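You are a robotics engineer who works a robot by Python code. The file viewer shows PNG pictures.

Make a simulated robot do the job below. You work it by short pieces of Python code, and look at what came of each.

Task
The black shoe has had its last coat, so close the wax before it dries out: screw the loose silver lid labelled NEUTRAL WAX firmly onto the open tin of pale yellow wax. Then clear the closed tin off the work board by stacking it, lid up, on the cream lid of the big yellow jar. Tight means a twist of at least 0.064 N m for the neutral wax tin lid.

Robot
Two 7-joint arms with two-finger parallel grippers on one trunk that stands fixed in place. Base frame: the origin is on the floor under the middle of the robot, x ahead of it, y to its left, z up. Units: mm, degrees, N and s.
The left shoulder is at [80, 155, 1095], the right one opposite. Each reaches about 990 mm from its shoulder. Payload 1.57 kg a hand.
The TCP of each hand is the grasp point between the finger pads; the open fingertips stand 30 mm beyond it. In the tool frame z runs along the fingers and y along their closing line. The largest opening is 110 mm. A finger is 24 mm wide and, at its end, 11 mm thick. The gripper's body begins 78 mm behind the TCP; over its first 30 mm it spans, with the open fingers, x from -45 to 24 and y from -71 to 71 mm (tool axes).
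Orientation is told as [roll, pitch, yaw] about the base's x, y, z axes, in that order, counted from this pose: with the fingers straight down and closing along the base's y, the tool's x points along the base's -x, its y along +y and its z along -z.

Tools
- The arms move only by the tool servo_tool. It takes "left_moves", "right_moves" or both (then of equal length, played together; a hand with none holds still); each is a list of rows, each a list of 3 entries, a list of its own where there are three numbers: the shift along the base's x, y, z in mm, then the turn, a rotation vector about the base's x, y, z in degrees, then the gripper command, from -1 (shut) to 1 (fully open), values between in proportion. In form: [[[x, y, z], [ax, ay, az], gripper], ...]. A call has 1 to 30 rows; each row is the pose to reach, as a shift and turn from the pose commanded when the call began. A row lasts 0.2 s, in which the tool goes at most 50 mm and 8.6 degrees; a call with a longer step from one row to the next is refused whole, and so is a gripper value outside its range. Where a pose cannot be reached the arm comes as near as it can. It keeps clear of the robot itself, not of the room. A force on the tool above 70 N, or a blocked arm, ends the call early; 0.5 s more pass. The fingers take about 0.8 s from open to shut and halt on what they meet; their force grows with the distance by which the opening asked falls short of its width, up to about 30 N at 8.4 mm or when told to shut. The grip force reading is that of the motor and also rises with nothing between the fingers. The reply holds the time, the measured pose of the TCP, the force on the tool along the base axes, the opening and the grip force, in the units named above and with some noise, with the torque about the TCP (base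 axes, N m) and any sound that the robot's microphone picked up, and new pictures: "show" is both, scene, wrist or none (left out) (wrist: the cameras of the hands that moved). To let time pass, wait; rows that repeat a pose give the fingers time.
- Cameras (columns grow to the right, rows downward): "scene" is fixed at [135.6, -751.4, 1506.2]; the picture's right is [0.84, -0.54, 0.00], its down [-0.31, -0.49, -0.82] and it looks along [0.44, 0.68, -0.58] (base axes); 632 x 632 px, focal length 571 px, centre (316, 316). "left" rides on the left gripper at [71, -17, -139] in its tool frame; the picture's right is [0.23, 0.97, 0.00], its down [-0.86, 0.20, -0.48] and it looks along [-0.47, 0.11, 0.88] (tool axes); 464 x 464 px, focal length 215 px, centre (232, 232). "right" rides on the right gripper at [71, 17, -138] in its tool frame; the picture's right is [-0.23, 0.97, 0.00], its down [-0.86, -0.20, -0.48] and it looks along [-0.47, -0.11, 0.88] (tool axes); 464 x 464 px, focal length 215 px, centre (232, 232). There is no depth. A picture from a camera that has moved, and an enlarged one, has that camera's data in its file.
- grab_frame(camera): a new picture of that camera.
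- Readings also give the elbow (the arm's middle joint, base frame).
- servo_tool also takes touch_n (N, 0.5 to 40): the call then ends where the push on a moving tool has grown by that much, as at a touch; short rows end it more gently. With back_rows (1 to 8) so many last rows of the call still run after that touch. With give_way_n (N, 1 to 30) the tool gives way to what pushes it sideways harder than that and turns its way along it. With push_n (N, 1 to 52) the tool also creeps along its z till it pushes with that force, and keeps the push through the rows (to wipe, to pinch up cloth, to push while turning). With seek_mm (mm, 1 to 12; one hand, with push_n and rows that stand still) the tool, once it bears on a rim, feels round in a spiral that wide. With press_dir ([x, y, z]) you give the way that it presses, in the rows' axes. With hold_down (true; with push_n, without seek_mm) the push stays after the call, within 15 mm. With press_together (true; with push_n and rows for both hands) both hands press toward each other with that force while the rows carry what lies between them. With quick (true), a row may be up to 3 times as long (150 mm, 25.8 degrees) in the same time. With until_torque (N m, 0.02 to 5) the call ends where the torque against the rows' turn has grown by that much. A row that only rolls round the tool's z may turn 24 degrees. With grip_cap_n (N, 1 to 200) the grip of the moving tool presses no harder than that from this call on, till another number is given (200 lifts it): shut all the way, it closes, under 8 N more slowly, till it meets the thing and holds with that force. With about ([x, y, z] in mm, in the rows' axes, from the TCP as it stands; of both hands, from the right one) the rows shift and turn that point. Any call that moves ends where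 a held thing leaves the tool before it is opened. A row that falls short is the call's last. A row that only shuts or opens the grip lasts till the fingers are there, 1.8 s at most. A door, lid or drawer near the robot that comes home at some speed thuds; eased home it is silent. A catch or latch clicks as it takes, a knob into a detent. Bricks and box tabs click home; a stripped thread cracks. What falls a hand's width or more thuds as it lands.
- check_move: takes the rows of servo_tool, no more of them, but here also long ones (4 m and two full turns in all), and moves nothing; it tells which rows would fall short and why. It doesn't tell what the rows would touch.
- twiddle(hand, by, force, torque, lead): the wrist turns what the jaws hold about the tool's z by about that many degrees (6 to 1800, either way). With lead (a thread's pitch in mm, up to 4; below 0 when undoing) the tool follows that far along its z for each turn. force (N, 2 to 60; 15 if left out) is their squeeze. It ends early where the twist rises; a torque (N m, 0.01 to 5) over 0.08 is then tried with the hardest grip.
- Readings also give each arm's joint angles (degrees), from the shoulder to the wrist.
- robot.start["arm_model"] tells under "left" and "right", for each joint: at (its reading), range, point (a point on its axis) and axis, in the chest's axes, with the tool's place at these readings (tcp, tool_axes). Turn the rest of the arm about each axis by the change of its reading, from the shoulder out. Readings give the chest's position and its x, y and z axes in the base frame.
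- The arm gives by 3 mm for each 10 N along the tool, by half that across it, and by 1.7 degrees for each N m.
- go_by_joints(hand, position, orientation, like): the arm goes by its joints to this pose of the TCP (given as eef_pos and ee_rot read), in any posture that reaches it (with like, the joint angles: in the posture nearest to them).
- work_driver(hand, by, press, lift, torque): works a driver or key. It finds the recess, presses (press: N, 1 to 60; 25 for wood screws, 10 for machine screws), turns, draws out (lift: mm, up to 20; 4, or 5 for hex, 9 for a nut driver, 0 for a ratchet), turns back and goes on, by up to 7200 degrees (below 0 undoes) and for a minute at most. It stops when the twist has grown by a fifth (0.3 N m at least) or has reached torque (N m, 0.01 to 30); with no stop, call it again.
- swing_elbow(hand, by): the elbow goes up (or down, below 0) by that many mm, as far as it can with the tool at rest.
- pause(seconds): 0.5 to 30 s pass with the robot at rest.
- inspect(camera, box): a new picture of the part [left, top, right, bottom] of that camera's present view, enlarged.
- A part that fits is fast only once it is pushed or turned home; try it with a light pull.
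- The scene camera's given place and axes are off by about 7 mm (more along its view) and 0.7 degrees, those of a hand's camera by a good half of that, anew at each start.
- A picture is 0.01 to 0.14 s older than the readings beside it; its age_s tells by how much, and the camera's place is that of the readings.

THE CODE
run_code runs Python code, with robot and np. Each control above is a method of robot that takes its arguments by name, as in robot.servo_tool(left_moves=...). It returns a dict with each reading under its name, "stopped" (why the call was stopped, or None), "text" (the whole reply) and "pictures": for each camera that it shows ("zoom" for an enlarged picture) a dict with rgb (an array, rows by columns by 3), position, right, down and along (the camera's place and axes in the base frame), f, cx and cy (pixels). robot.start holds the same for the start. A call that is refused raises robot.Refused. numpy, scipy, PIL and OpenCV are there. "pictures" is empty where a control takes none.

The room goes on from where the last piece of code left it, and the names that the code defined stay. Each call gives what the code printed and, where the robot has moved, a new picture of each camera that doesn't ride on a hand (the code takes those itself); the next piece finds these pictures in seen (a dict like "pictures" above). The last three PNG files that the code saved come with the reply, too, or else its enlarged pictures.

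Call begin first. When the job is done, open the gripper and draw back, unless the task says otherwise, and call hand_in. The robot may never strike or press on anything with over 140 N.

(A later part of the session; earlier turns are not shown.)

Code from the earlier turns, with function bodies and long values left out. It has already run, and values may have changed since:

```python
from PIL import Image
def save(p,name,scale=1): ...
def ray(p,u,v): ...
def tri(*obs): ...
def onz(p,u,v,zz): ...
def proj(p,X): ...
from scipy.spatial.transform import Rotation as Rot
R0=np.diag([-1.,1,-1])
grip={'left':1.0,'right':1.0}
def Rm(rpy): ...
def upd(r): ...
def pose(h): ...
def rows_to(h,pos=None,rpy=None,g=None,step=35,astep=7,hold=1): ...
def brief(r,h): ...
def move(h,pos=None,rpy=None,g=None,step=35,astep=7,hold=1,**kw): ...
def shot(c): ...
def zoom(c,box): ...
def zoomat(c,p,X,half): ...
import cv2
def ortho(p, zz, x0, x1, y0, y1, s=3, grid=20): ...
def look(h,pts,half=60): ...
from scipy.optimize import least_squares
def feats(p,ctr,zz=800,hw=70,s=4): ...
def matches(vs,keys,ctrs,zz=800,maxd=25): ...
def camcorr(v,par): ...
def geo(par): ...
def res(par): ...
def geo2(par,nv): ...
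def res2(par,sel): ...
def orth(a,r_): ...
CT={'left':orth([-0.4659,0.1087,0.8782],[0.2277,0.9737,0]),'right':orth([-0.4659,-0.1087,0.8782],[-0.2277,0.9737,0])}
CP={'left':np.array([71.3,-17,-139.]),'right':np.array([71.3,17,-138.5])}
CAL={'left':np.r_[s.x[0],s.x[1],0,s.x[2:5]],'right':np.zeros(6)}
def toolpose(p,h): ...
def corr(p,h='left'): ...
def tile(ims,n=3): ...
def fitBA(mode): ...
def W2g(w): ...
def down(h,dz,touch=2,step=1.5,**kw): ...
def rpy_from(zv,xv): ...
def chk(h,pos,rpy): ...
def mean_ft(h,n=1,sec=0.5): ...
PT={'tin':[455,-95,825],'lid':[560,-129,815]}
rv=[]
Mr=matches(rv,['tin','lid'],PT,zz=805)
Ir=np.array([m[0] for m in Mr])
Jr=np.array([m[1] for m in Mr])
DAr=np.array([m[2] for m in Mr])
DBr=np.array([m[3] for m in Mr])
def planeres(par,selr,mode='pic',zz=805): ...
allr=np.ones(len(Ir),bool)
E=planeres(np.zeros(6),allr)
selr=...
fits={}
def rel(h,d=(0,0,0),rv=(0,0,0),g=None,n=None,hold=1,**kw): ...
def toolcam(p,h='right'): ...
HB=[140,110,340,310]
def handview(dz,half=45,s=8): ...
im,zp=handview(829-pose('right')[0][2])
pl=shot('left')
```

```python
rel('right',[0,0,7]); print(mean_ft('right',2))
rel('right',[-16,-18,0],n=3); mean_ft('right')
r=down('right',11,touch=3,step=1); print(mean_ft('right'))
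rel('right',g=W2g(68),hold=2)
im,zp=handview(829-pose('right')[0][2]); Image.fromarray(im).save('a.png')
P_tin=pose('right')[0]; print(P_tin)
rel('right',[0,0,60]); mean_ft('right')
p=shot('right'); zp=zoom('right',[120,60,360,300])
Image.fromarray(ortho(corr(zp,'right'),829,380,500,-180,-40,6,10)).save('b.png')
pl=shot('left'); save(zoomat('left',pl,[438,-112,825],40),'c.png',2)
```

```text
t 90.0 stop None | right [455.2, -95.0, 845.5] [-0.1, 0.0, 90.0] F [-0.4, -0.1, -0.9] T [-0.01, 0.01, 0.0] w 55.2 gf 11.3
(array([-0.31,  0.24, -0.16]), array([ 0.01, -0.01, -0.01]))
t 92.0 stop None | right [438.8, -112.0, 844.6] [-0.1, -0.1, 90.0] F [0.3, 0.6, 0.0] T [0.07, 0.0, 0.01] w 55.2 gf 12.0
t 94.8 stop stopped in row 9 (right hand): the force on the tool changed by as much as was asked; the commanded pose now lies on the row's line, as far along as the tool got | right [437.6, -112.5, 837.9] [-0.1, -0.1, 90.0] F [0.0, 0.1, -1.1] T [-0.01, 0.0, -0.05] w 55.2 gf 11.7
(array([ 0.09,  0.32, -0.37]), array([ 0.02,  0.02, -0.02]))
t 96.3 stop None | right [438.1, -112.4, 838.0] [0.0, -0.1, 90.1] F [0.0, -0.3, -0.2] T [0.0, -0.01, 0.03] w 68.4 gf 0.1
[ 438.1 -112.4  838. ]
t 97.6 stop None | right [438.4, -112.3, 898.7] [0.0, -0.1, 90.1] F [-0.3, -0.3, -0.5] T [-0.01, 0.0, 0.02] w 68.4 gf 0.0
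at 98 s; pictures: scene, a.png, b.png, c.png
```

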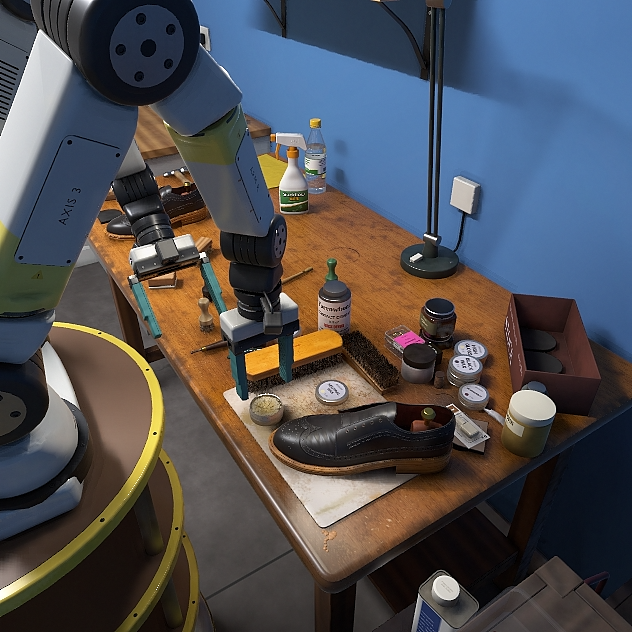

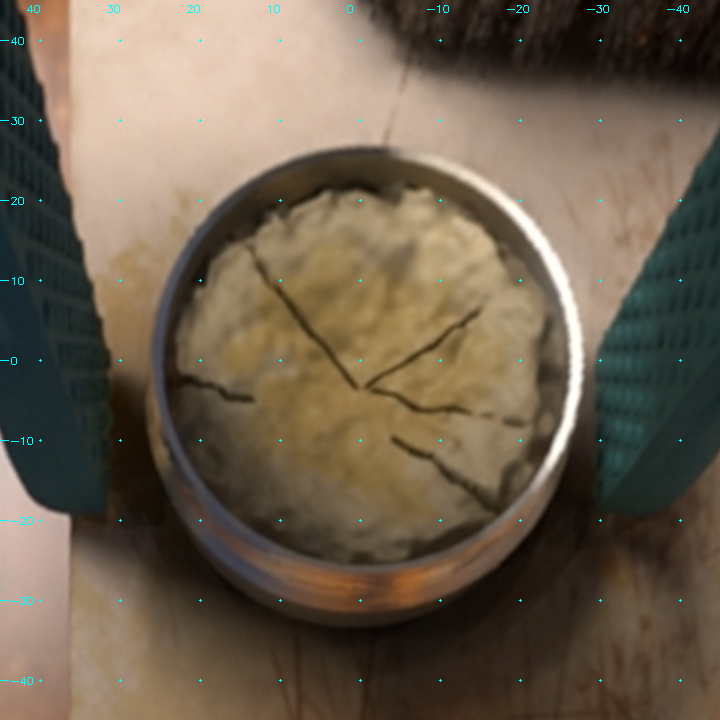

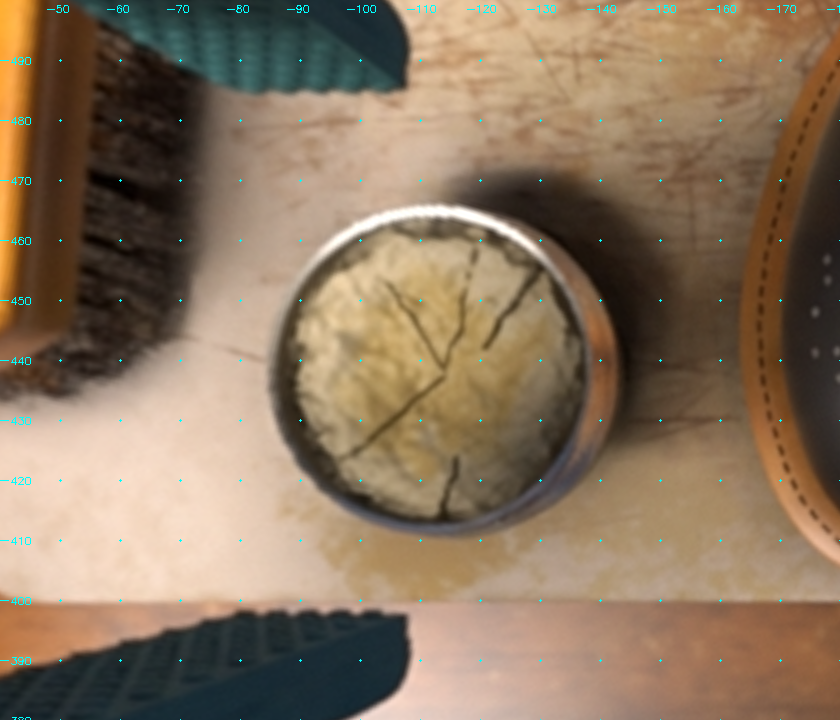

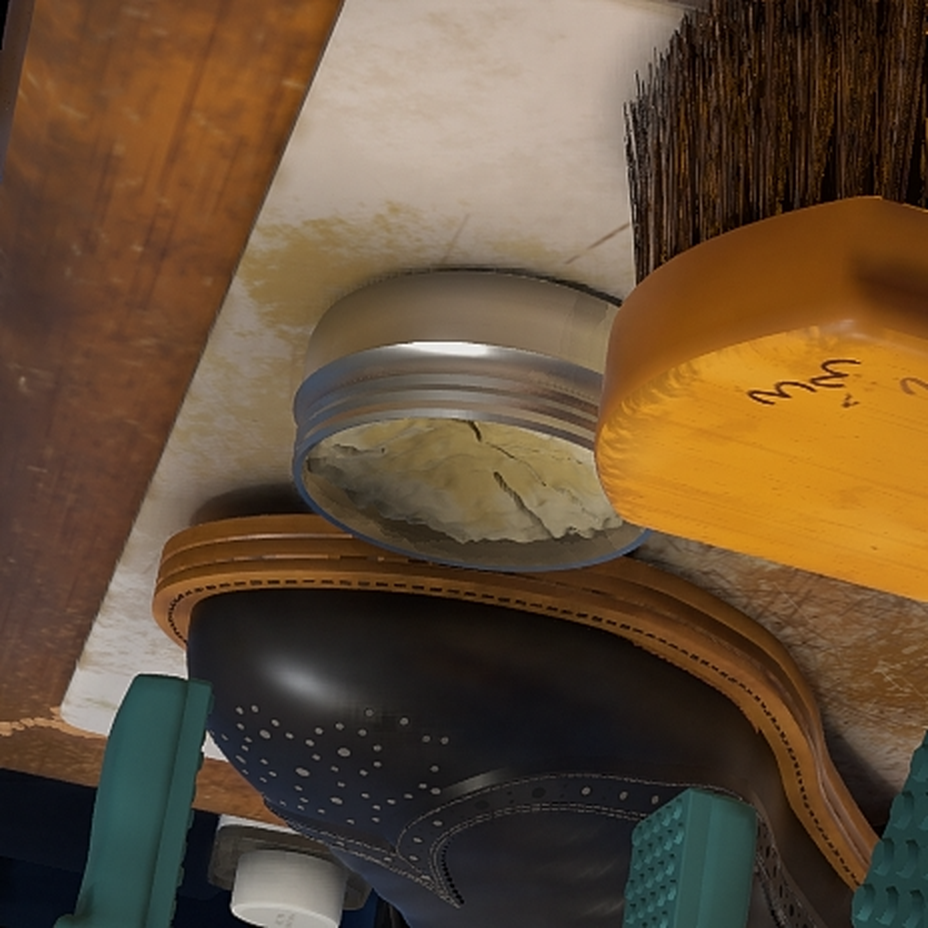

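```python
move('right',[559,-128,895],[0,0,45],g=W2g(72))
move('right',[559,-128,858],[0,0,45],step=15); mean_ft('right')
im,zp=handview(815-pose('right')[0][2]); Image.fromarray(im).save('a.png'); save(zp,'b.png',2)
def label_circle(im,half=45,s=8,r0=23.6):
    g=cv2.GaussianBlur(im.astype(np.float32),(0,0),2); c=np.array([half*s,half*s],float)
    return g
print(pose('right')[0])
```

```text
t 100.2 stop None | right [558.5, -128.7, 894.1] [-0.2, 0.0, 44.9] F [0.2, 0.4, 0.5] T [0.01, -0.02, -0.01] w 72.5 gf 0.0
t 101.1 stop None | right [559.0, -126.4, 859.0] [-0.1, 0.0, 45.0] F [-0.9, 0.0, 0.3] T [0.03, -0.02, 0.03] w 72.5 gf 0.2
[ 558.8 -126.5  859.4]
at 102 s; pictures: scene, a.png, b.png
```

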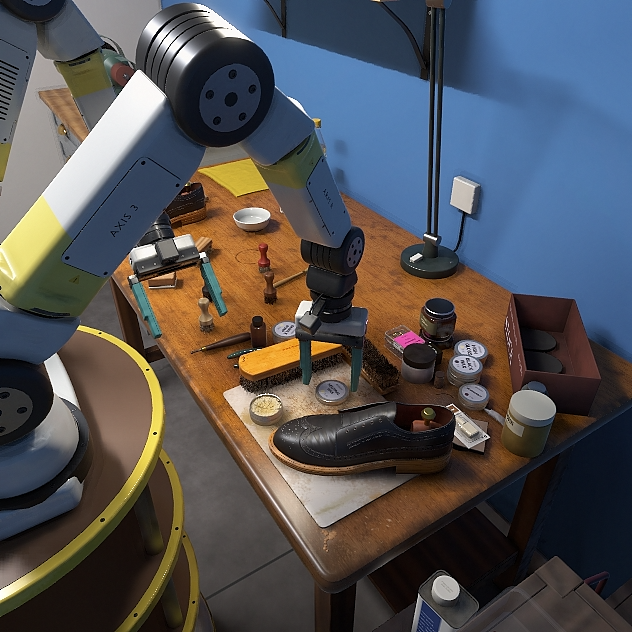

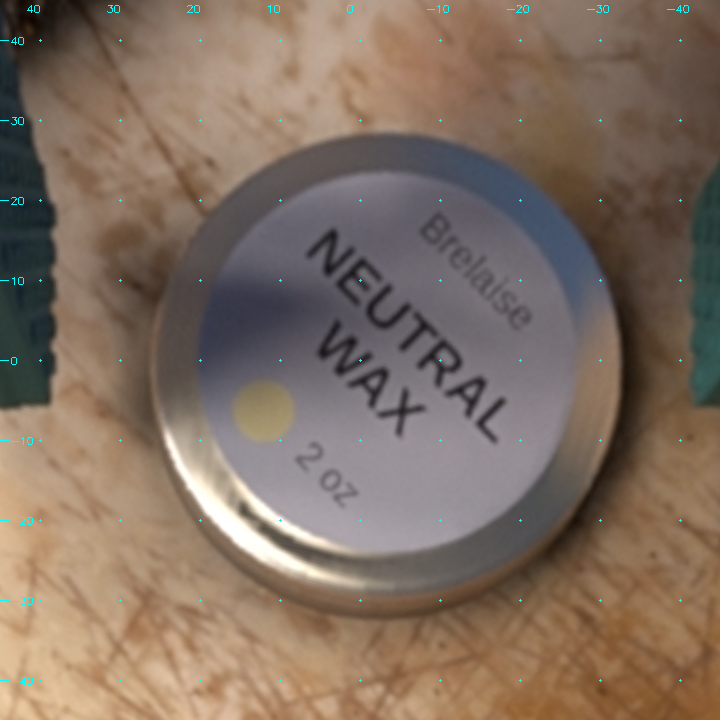

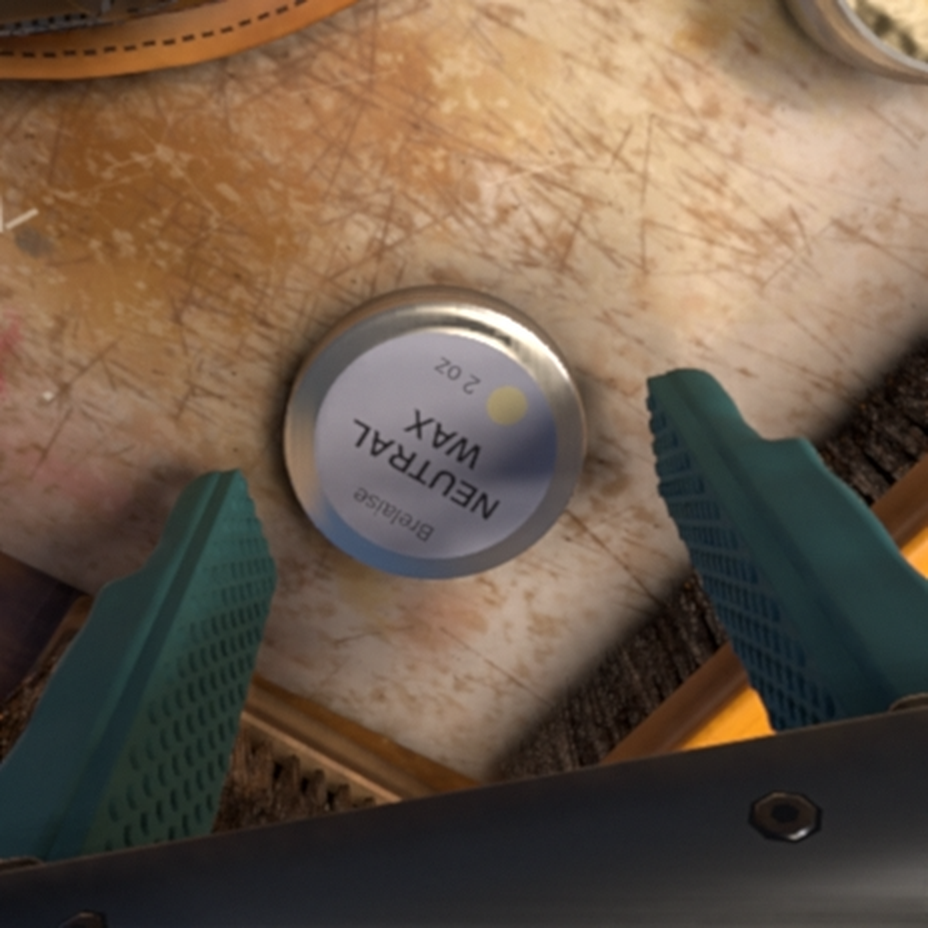

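```python
from scipy.ndimage import map_coordinates
def fit_circle(im,c0,r0,half=45,s=8,band=2.0,arcs=None):
    g=cv2.GaussianBlur(im.astype(np.float32),(0,0),2.0);c=np.array(c0,float);r_=r0
    for it in range(4):
        pts=[]
        for a in np.radians(np.arange(0,360,3)):
            if arcs and not any(lo<=np.degrees(a)<=hi for lo,hi in arcs): continue
            t=np.arange(r_-band,r_+band,0.05);X=c[0]+t*np.cos(a);Y=c[1]+t*np.sin(a)
            pr=np.stack([map_coordinates(g[...,k],[(half-X)*s,(half-Y)*s],order=1) for k in range(3)],1)
            k=np.argmax(np.linalg.norm(np.gradient(pr,axis=0),axis=1));pts.append((X[k],Y[k]))
        pts=np.array(pts)
        q=least_squares(lambda q:np.linalg.norm(pts-q[:2],axis=1)-q[2],[*c,r_],loss='cauchy',f_scale=0.15).x
        c=q[:2];r_=q[2];band=max(0.8,band*0.6)
    return q.round(2)
print(fit_circle(im,[-0.3,-3.5],23.6))
rel('right',[1.9,-2.3,-8]); r=down('right',19,touch=3,step=1.5); print(mean_ft('right'),pose('right')[0])
```

```text
[-0.25 -3.33 23.73]
t 102.1 stop None | right [560.7, -129.4, 850.4] [-0.1, 0.0, 44.9] F [0.3, 0.6, 0.3] T [0.03, 0.01, -0.01] w 72.5 gf 0.2
t 105.2 stop stopped in row 13 (right hand): the force on the tool changed by as much as was asked; the commanded pose now lies on the row's line, as far along as the tool got | right [559.9, -130.2, 835.5] [-0.1, 0.0, 44.9] F [-0.7, 0.0, 0.1] T [0.03, 0.03, 0.02] w 72.5 gf 0.1
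(array([ 0.03, -0.13,  0.1 ]), array([ 0.01,  0.  , -0.02])) [ 561.7 -130.5  835.7]
at 106 s; pictures: scene
```

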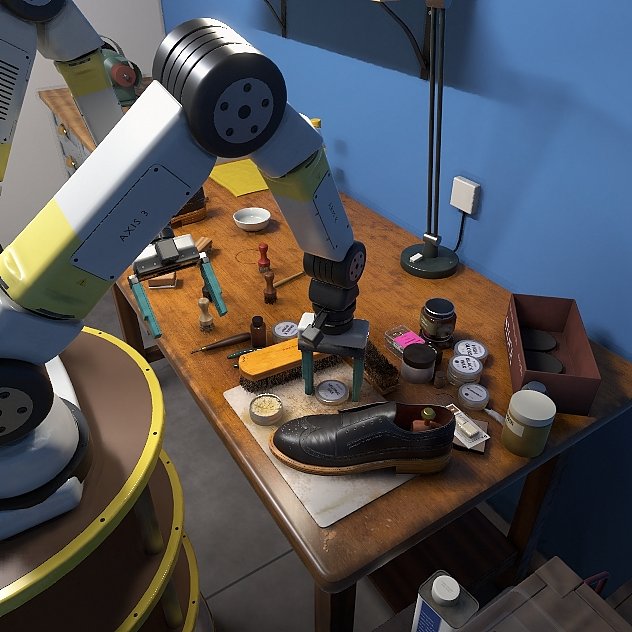

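```python
rel('right',[0,0,0.6])
rel('right',g=-1,hold=2,grip_cap_n=12); mean_ft('right')
im1,_=handview(-20.8); print('gripped45',fit_circle(im1,[0,0],23.7))
rel('right',g=W2g(68),hold=2); mean_ft('right')
im2,_=handview(-20.8); print('open45',fit_circle(im2,[0,0],23.7))
rel('right',[0,0,4]); rel('right',rv=[0,0,90]); rel('right',[0,0,-4]); mean_ft('right')
im3,_=handview(-20.8); print('open135',fit_circle(im3,[0,0],23.7))
Image.fromarray(np.hstack([im1,im3])).save('a.png')
```

```text
t 106.1 stop None | right [561.7, -130.6, 835.7] [-0.1, 0.0, 44.9] F [-0.6, -0.3, 0.5] T [0.02, -0.03, -0.04] w 72.5 gf 0.1
t 107.9 stop None | right [561.6, -130.7, 835.8] [0.1, 0.3, 44.9] F [-0.3, 0.7, 0.0] T [-0.01, 0.02, 0.02] w 58.0 gf 11.6
gripped45 [-0.15 -0.63 23.76]
t 109.6 stop None | right [561.0, -130.0, 836.4] [0.2, 0.3, 44.9] F [-1.1, 1.3, 0.0] T [0.03, 0.0, 0.02] w 67.9 gf 0.1
open45 [-0.53 -0.57 23.61]
t 110.7 stop None | right [561.6, -129.2, 840.0] [0.2, 0.3, 44.9] F [-0.1, -0.8, 0.1] T [0.01, 0.01, 0.01] w 67.9 gf 0.0
t 113.3 stop None | right [561.7, -128.7, 839.6] [0.2, -0.1, 134.9] F [-1.2, 0.4, -0.1] T [0.01, 0.01, 0.01] w 67.9 gf 0.1
t 113.9 stop None | right [561.1, -130.4, 835.2] [0.2, -0.1, 135.0] F [0.0, 0.3, -0.2] T [-0.03, 0.0, -0.01] w 67.9 gf 0.0
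open135 [ 0.71 -0.33 23.61]
at 114 s; pictures: scene, a.png
```

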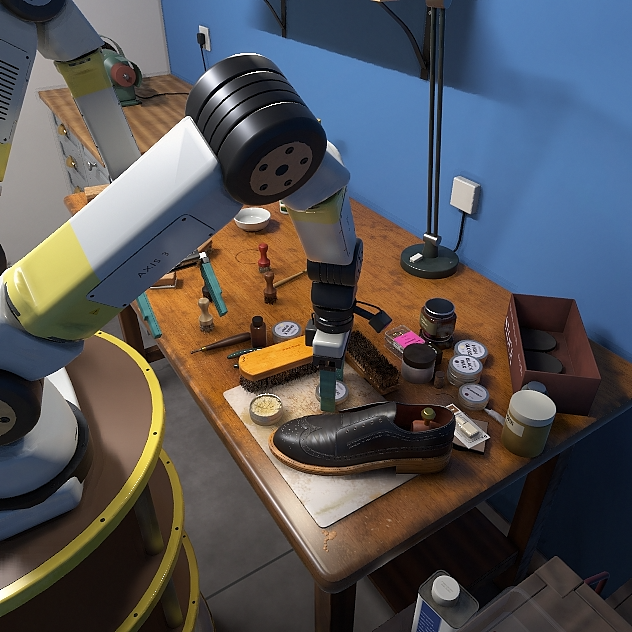

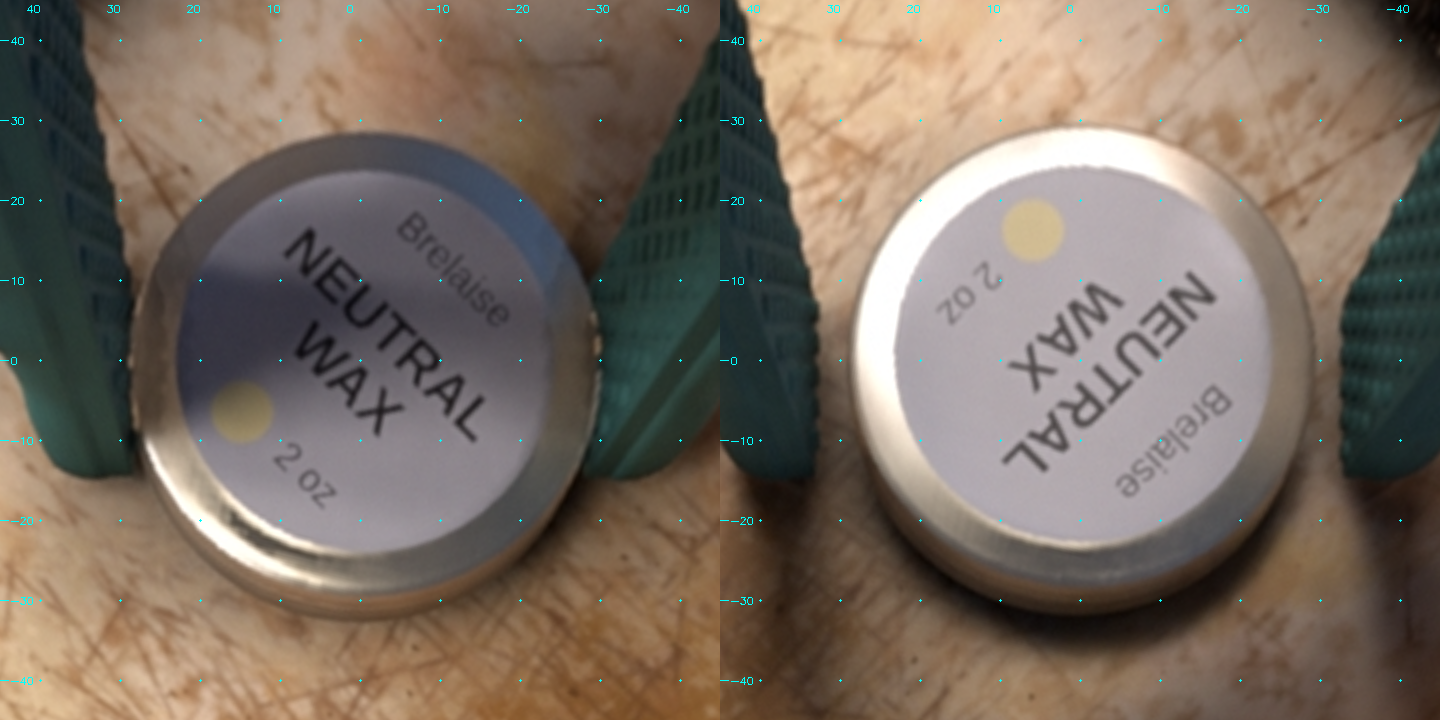

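```python
rel('right',[0,0,0.3])
rel('right',g=-1,hold=3,grip_cap_n=28); print(mean_ft('right'),pose('right')[0])
im1,_=handview(-20.8); print('gripped',fit_circle(im1,[0,0],23.7))
rel('right',[0,0,55]); mean_ft('right')
im2,_=handview(-20.8); print('lifted',fit_circle(im2,[0,0],23.7))
move('right',[439,-112,895],[0,0,90],step=25); print(mean_ft('right',2),pose('right')[0])
im3,zp=handview(-20.8); print('over',fit_circle(im3,[0,0],23.7))
Image.fromarray(np.hstack([im1,im3])).save('a.png'); save(zp,'b.png',2)
pl=shot('left'); save(zoomat('left',pl,[438,-112,845],40),'c.png',2)
```

```text
t 114.9 stop None | right [560.5, -128.7, 835.1] [0.2, -0.1, 135.0] F [0.2, 0.2, 0.8] T [-0.02, -0.01, -0.02] w 67.9 gf 0.0
t 116.5 stop None | right [561.2, -130.3, 835.9] [0.4, -0.2, 135.1] F [0.0, -0.1, 0.2] T [-0.04, -0.04, 0.02] w 57.5 gf 30.2
(array([ 0.15,  0.45, -0.18]), array([-0.02,  0.01,  0.  ])) [ 561.2 -130.2  835.9]
gripped [ 0.12 -0.6  23.57]
t 118.4 stop None | right [561.3, -129.9, 890.4] [0.4, -0.3, 135.1] F [0.3, 0.1, 0.6] T [0.03, 0.01, -0.02] w 57.5 gf 30.3
lifted [ 0.09 -0.61 23.58]
t 120.7 stop None | right [438.1, -111.5, 896.5] [-0.1, 0.2, 90.0] F [0.3, -0.5, 0.4] T [0.0, -0.01, -0.01] w 57.5 gf 30.3
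(array([ 0.18, -0.03, -0.06]), array([-0.03 , -0.005,  0.01 ])) [ 438.3 -111.6  896.4]
over [ 0.31 -0.53 23.63]
at 122 s; pictures: scene, a.png, b.png, c.png
```

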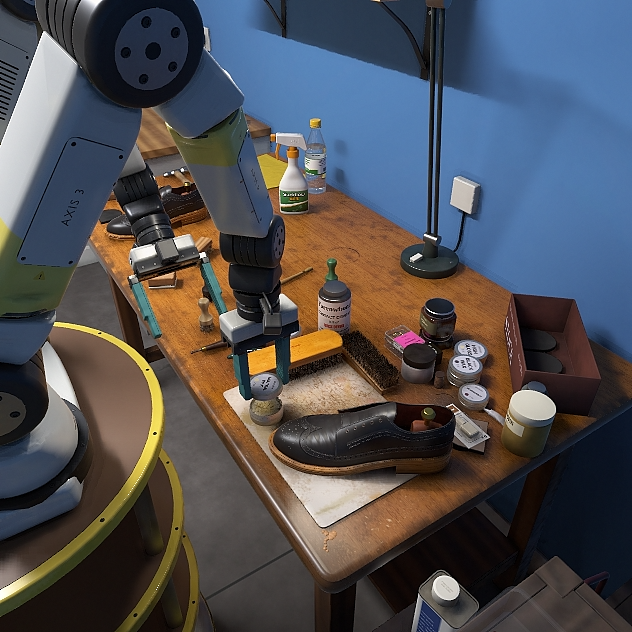

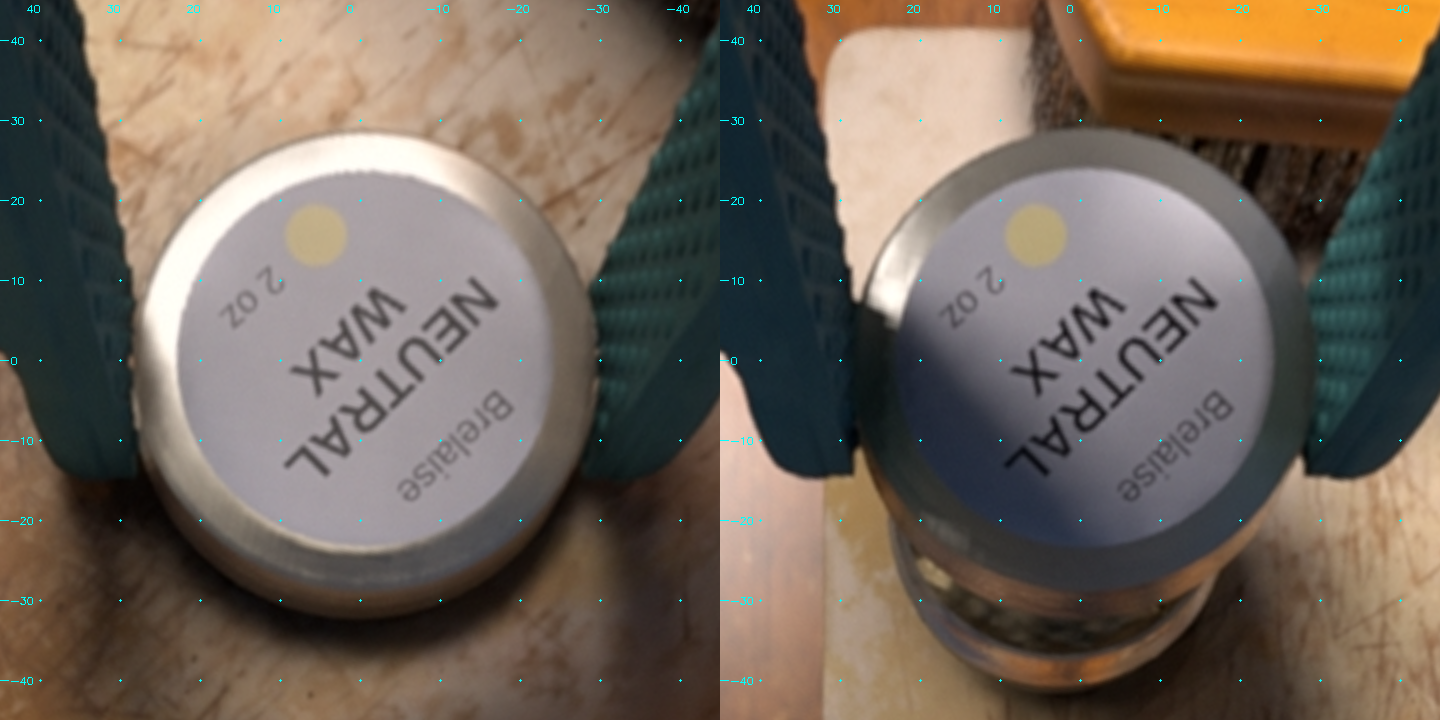

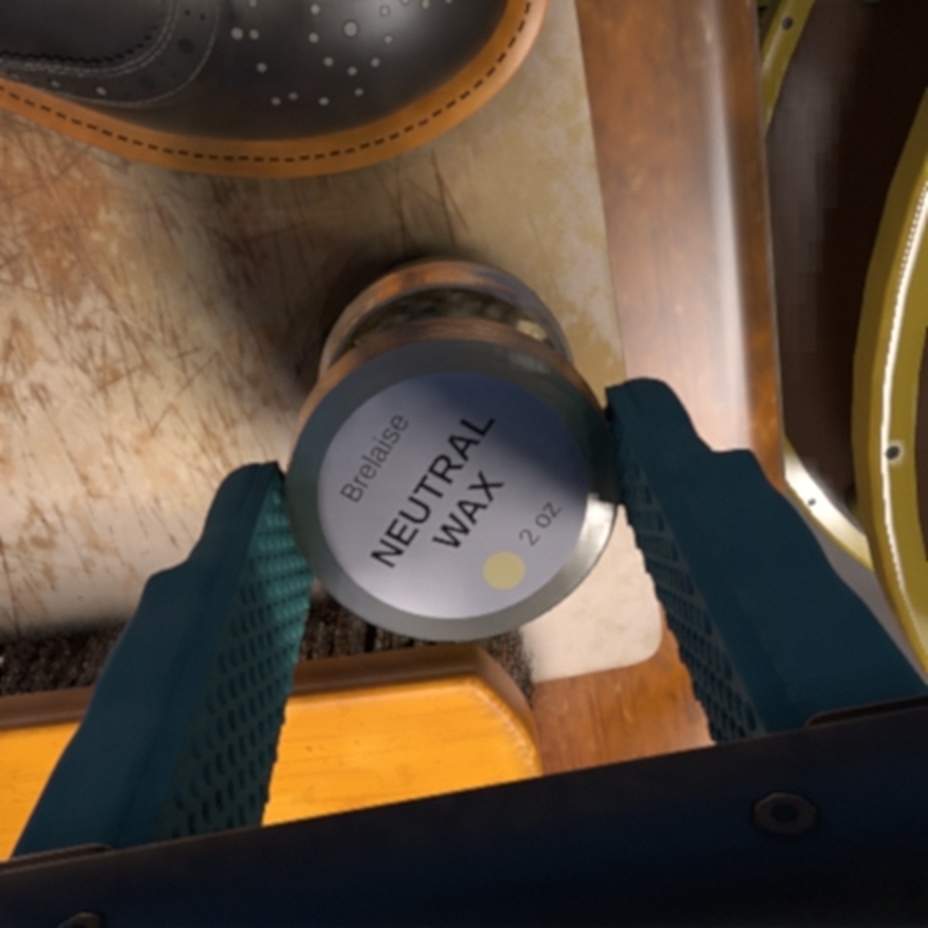

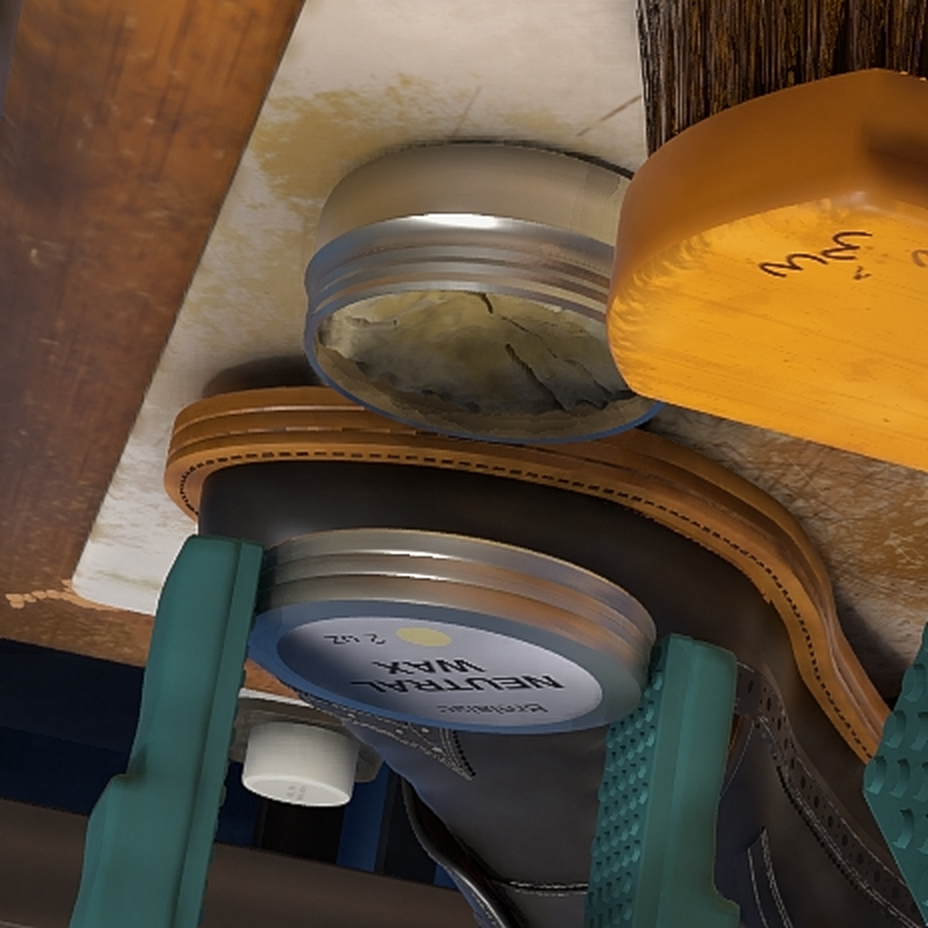

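```python
imA,zpA=handview(829-pose('right')[0][2])
def upright(p,X,half=45,s=10):
    # virtual view of a camera looking at X, with world z up
    o=p['position'];a=np.array(X,float)-o;D=np.linalg.norm(a);a/=D
    rt=np.cross(a,[0,0,1]);rt/=np.linalg.norm(rt);dn=np.cross(a,rt)
    g=np.arange(-half,half,1/s);U,V=np.meshgrid(g,g)
    W=a*D+U[...,None]*rt+V[...,None]*dn;zc=W@p['along']
    u=(p['cx']+p['f']*(W@p['right'])/zc-.5).astype(np.float32);v=(p['cy']+p['f']*(W@p['down'])/zc-.5).astype(np.float32)
    im=cv2.remap(np.ascontiguousarray(p['rgb']).astype(np.uint8),u,v,cv2.INTER_CUBIC)
    return im
def side(X=(439,-112,824)):
    pl=shot('left');a=upright(corr(zoomat('left',pl,X,39),'left'),X,s=8)
    ps=shot('scene');b=upright(zoomat('scene',ps,X,53),np.array(X)+[3,-3,-3],s=8)
    return np.hstack([a,b])
rel('right',[0,0,-31],n=4); print(mean_ft('right'),pose('right')[0])
imB,zpB=handview(829-pose('right')[0][2])
Image.fromarray(np.hstack([imA,imB])).save('a.png'); Image.fromarray(side()).save('b.png')
```

```text
t 122.9 stop None | right [437.8, -112.9, 863.5] [-0.1, 0.3, 90.4] F [0.2, 0.2, 0.3] T [0.02, 0.02, -0.03] w 57.5 gf 30.7
(array([ 0.4 , -0.35,  0.25]), array([-0.03,  0.  , -0.02])) [ 437.7 -112.2  864.4]
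at 123 s; pictures: scene, a.png, b.png
```

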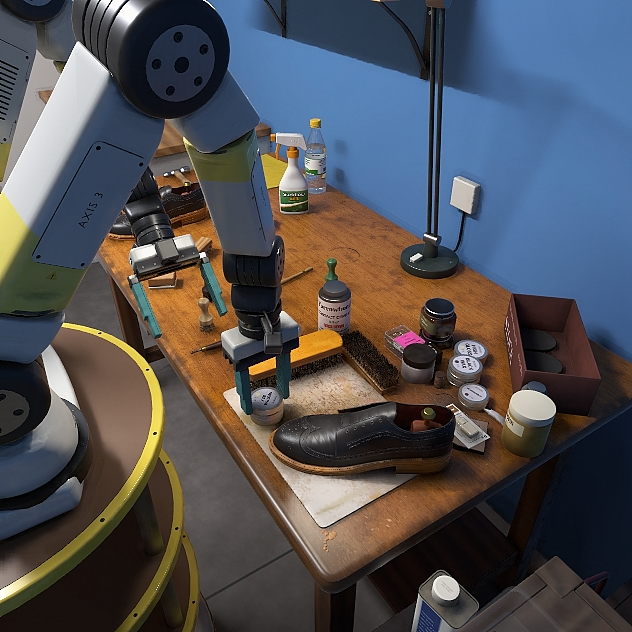

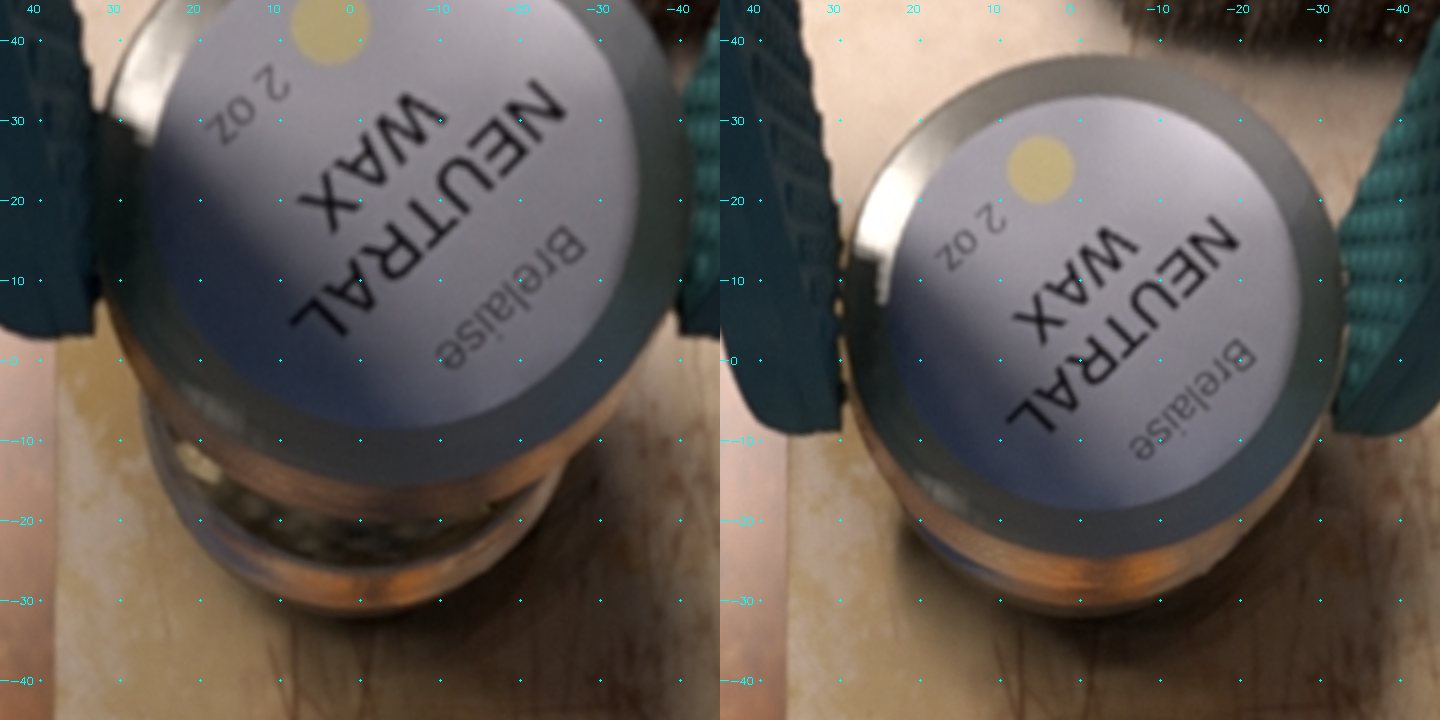

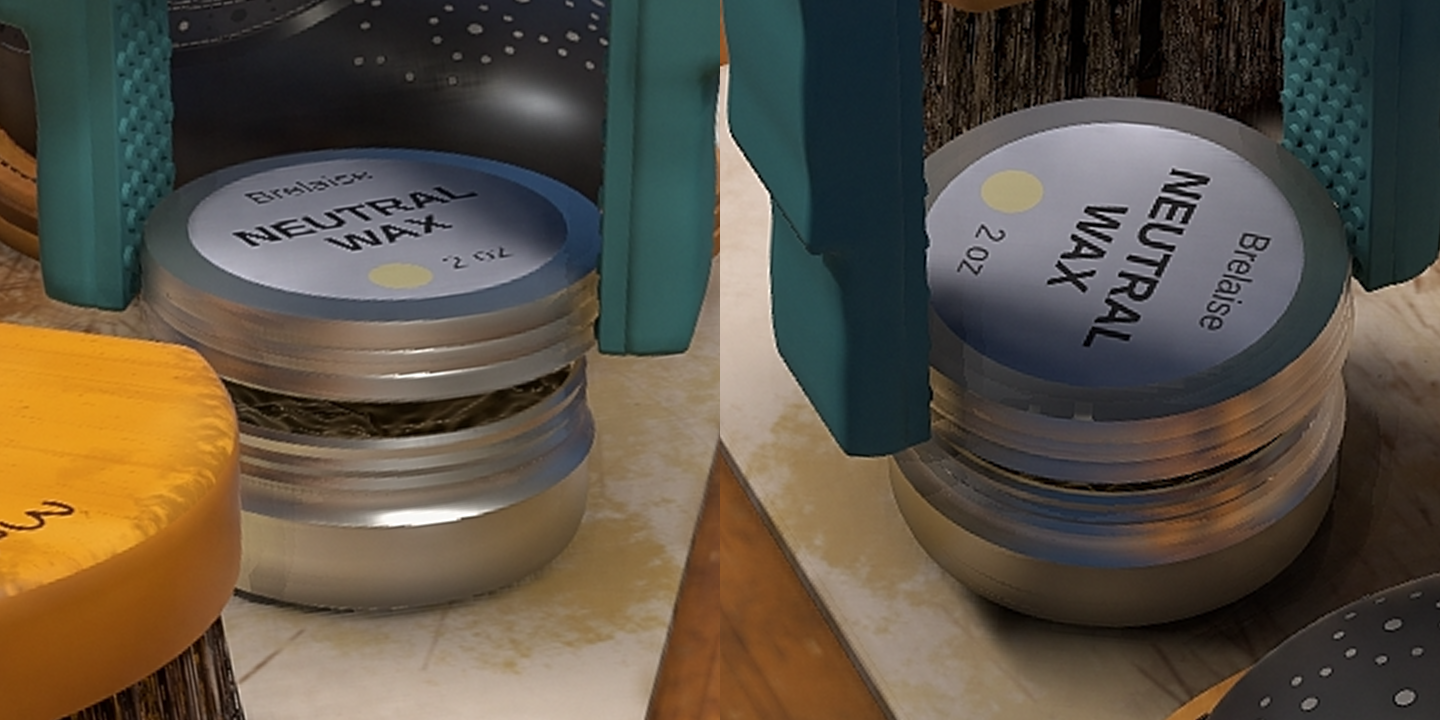

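```python
r=down('right',15,touch=4,step=0.8); print(r['text']); print(mean_ft('right',2),pose('right')[0])
Image.fromarray(side()).save('b.png')
imB,zpB=handview(-20.8); print(fit_circle(imB,[0,0],23.7))
```

```text
t 127.6 stop stopped in row 18 (right hand): the force on the tool changed by as much as was asked; the commanded pose now lies on the row's line, as far along as the tool got | right [437.3, -111.5, 852.5] [-0.1, 0.3, 90.4] F [0.2, -0.2, 1.5] T [0.02, 0.04, 0.03] w 57.5 gf 29.8
t: 127.6
left_eef_pos: [384.6, 71.4, 935.5]
left_ee_rot: [-0.1, -47.9, -89.8]
left_force: [1.3, 0.2, -0.4]
left_ft_torque: [0.01, 0.01, -0.03]
left_gripper_width: 110.1
left_grip_force: 0.0
left_joint angles: [4.1, 23.6, -14.8, 142.0, 61.4, 50.1, -163.7]
left_elbow: [270.0, 231.1, 1433.0]
right_eef_pos: [437.3, -111.5, 852.5]
right_ee_rot: [-0.1, 0.3, 90.4]
right_force: [0.2, -0.2, 1.5]
right_ft_torque: [0.02, 0.04, 0.03]
right_gripper_width: 57.5
right_grip_force: 29.8
right_joint angles: [3.2, 30.5, 11.9, 134.9, -44.9, 22.1, -40.3]
right_elbow: [315.3, -210.9, 1408.5]
right joints allow a turn about the tool's z of: [320.0, -160.0]
chest position: [82.5, 0.3, 1095.0]
chest axes: [[1.0, 0.0, -0.0029], [0.0, 1.0, -0.0002], [0.0029, 0.0002, 1.0]]
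stopped in row 18 (right hand): the force on the tool changed by as much as was asked; the commanded pose now lies on the row's line, as far along as the tool got
(array([-0.08,  0.  ,  1.27]), array([0.02 , 0.065, 0.   ])) [ 437.3 -111.5  852.5]
[ 0.31 -0.57 23.61]
at 129 s; pictures: scene, b.png
```

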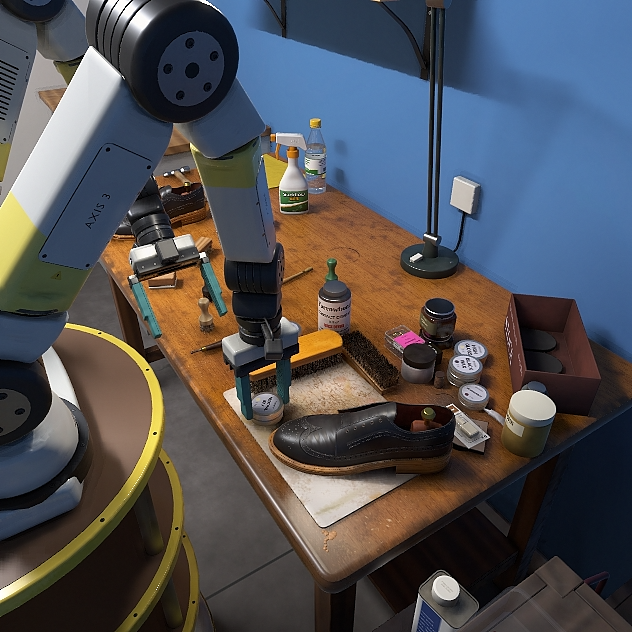

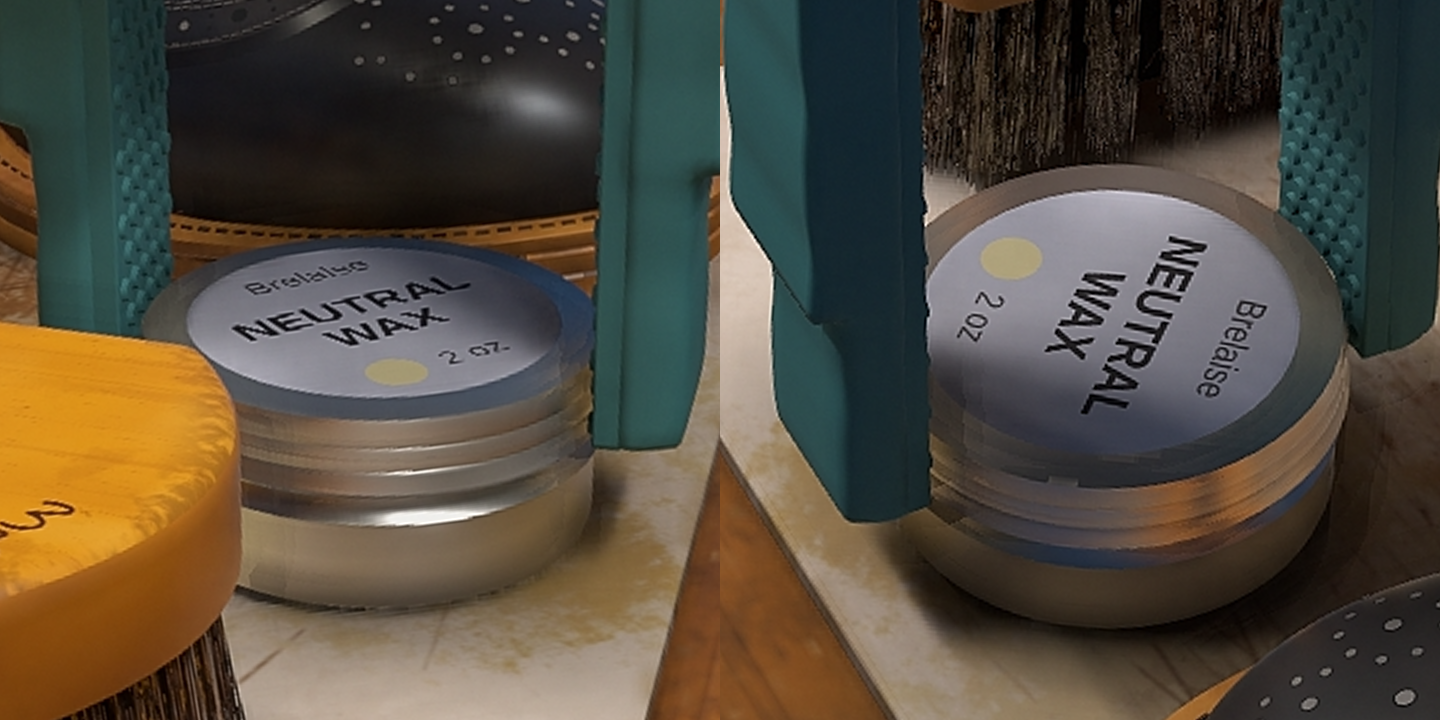

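```python
T0=mean_ft('right',8); print('baseline',T0)
r=upd(robot.servo_tool(right_moves=[[[0,0,0],[0,0,0],-1]]*6,push_n=15,hold_down=True)); brief(r,'right')
print(mean_ft('right',6))
s0=side()
def turn(deg,push=15,tq=0.12,step=4,**kw):
    n=int(np.ceil(abs(deg)/step)); rows=[[[0,0,0],[0,0,-deg*(i+1)/n],-1] for i in range(n)]
    r=upd(robot.servo_tool(right_moves=rows,push_n=push,until_torque=tq,hold_down=True,**kw)); brief(r,'right')
    print([l for l in r['text'].split('\n') if not l.startswith(('left','right_','chest','t:'))]); return r
r=turn(90); print(mean_ft('right',6),pose('right')[0])
s1=side(); Image.fromarray(np.vstack([s0,s1])).save('b.png')
imB,zpB=handview(-20.8); print(fit_circle(imB,[0,0],23.7)); Image.fromarray(imB).save('a.png')
```

```text
baseline (array([-0.14, -0.1 ,  1.32]), array([0.017, 0.052, 0.01 ]))
t 134.0 stop None | right [437.6, -111.6, 852.1] [0.1, 0.0, 90.3] F [-0.9, 0.3, 13.8] T [0.08, 0.2, 0.01] w 57.5 gf 30.3
(array([-0.9 ,  0.31, 14.28]), array([0.065, 0.207, 0.002]))
t 142.0 stop None | right [439.1, -111.2, 851.3] [0.0, 0.3, 0.5] F [0.1, -1.6, 13.9] T [-0.02, 0.0, 0.04] w 57.5 gf 29.6
["right joints allow a turn about the tool's z of: [230.0, -250.0]"]
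(array([-0.57, -0.96, 15.7 ]), array([-0.007,  0.012,  0.013])) [ 439.2 -111.   851.2]
[ 0.34 -0.53 23.74]
at 145 s; pictures: scene, b.png, a.png
```

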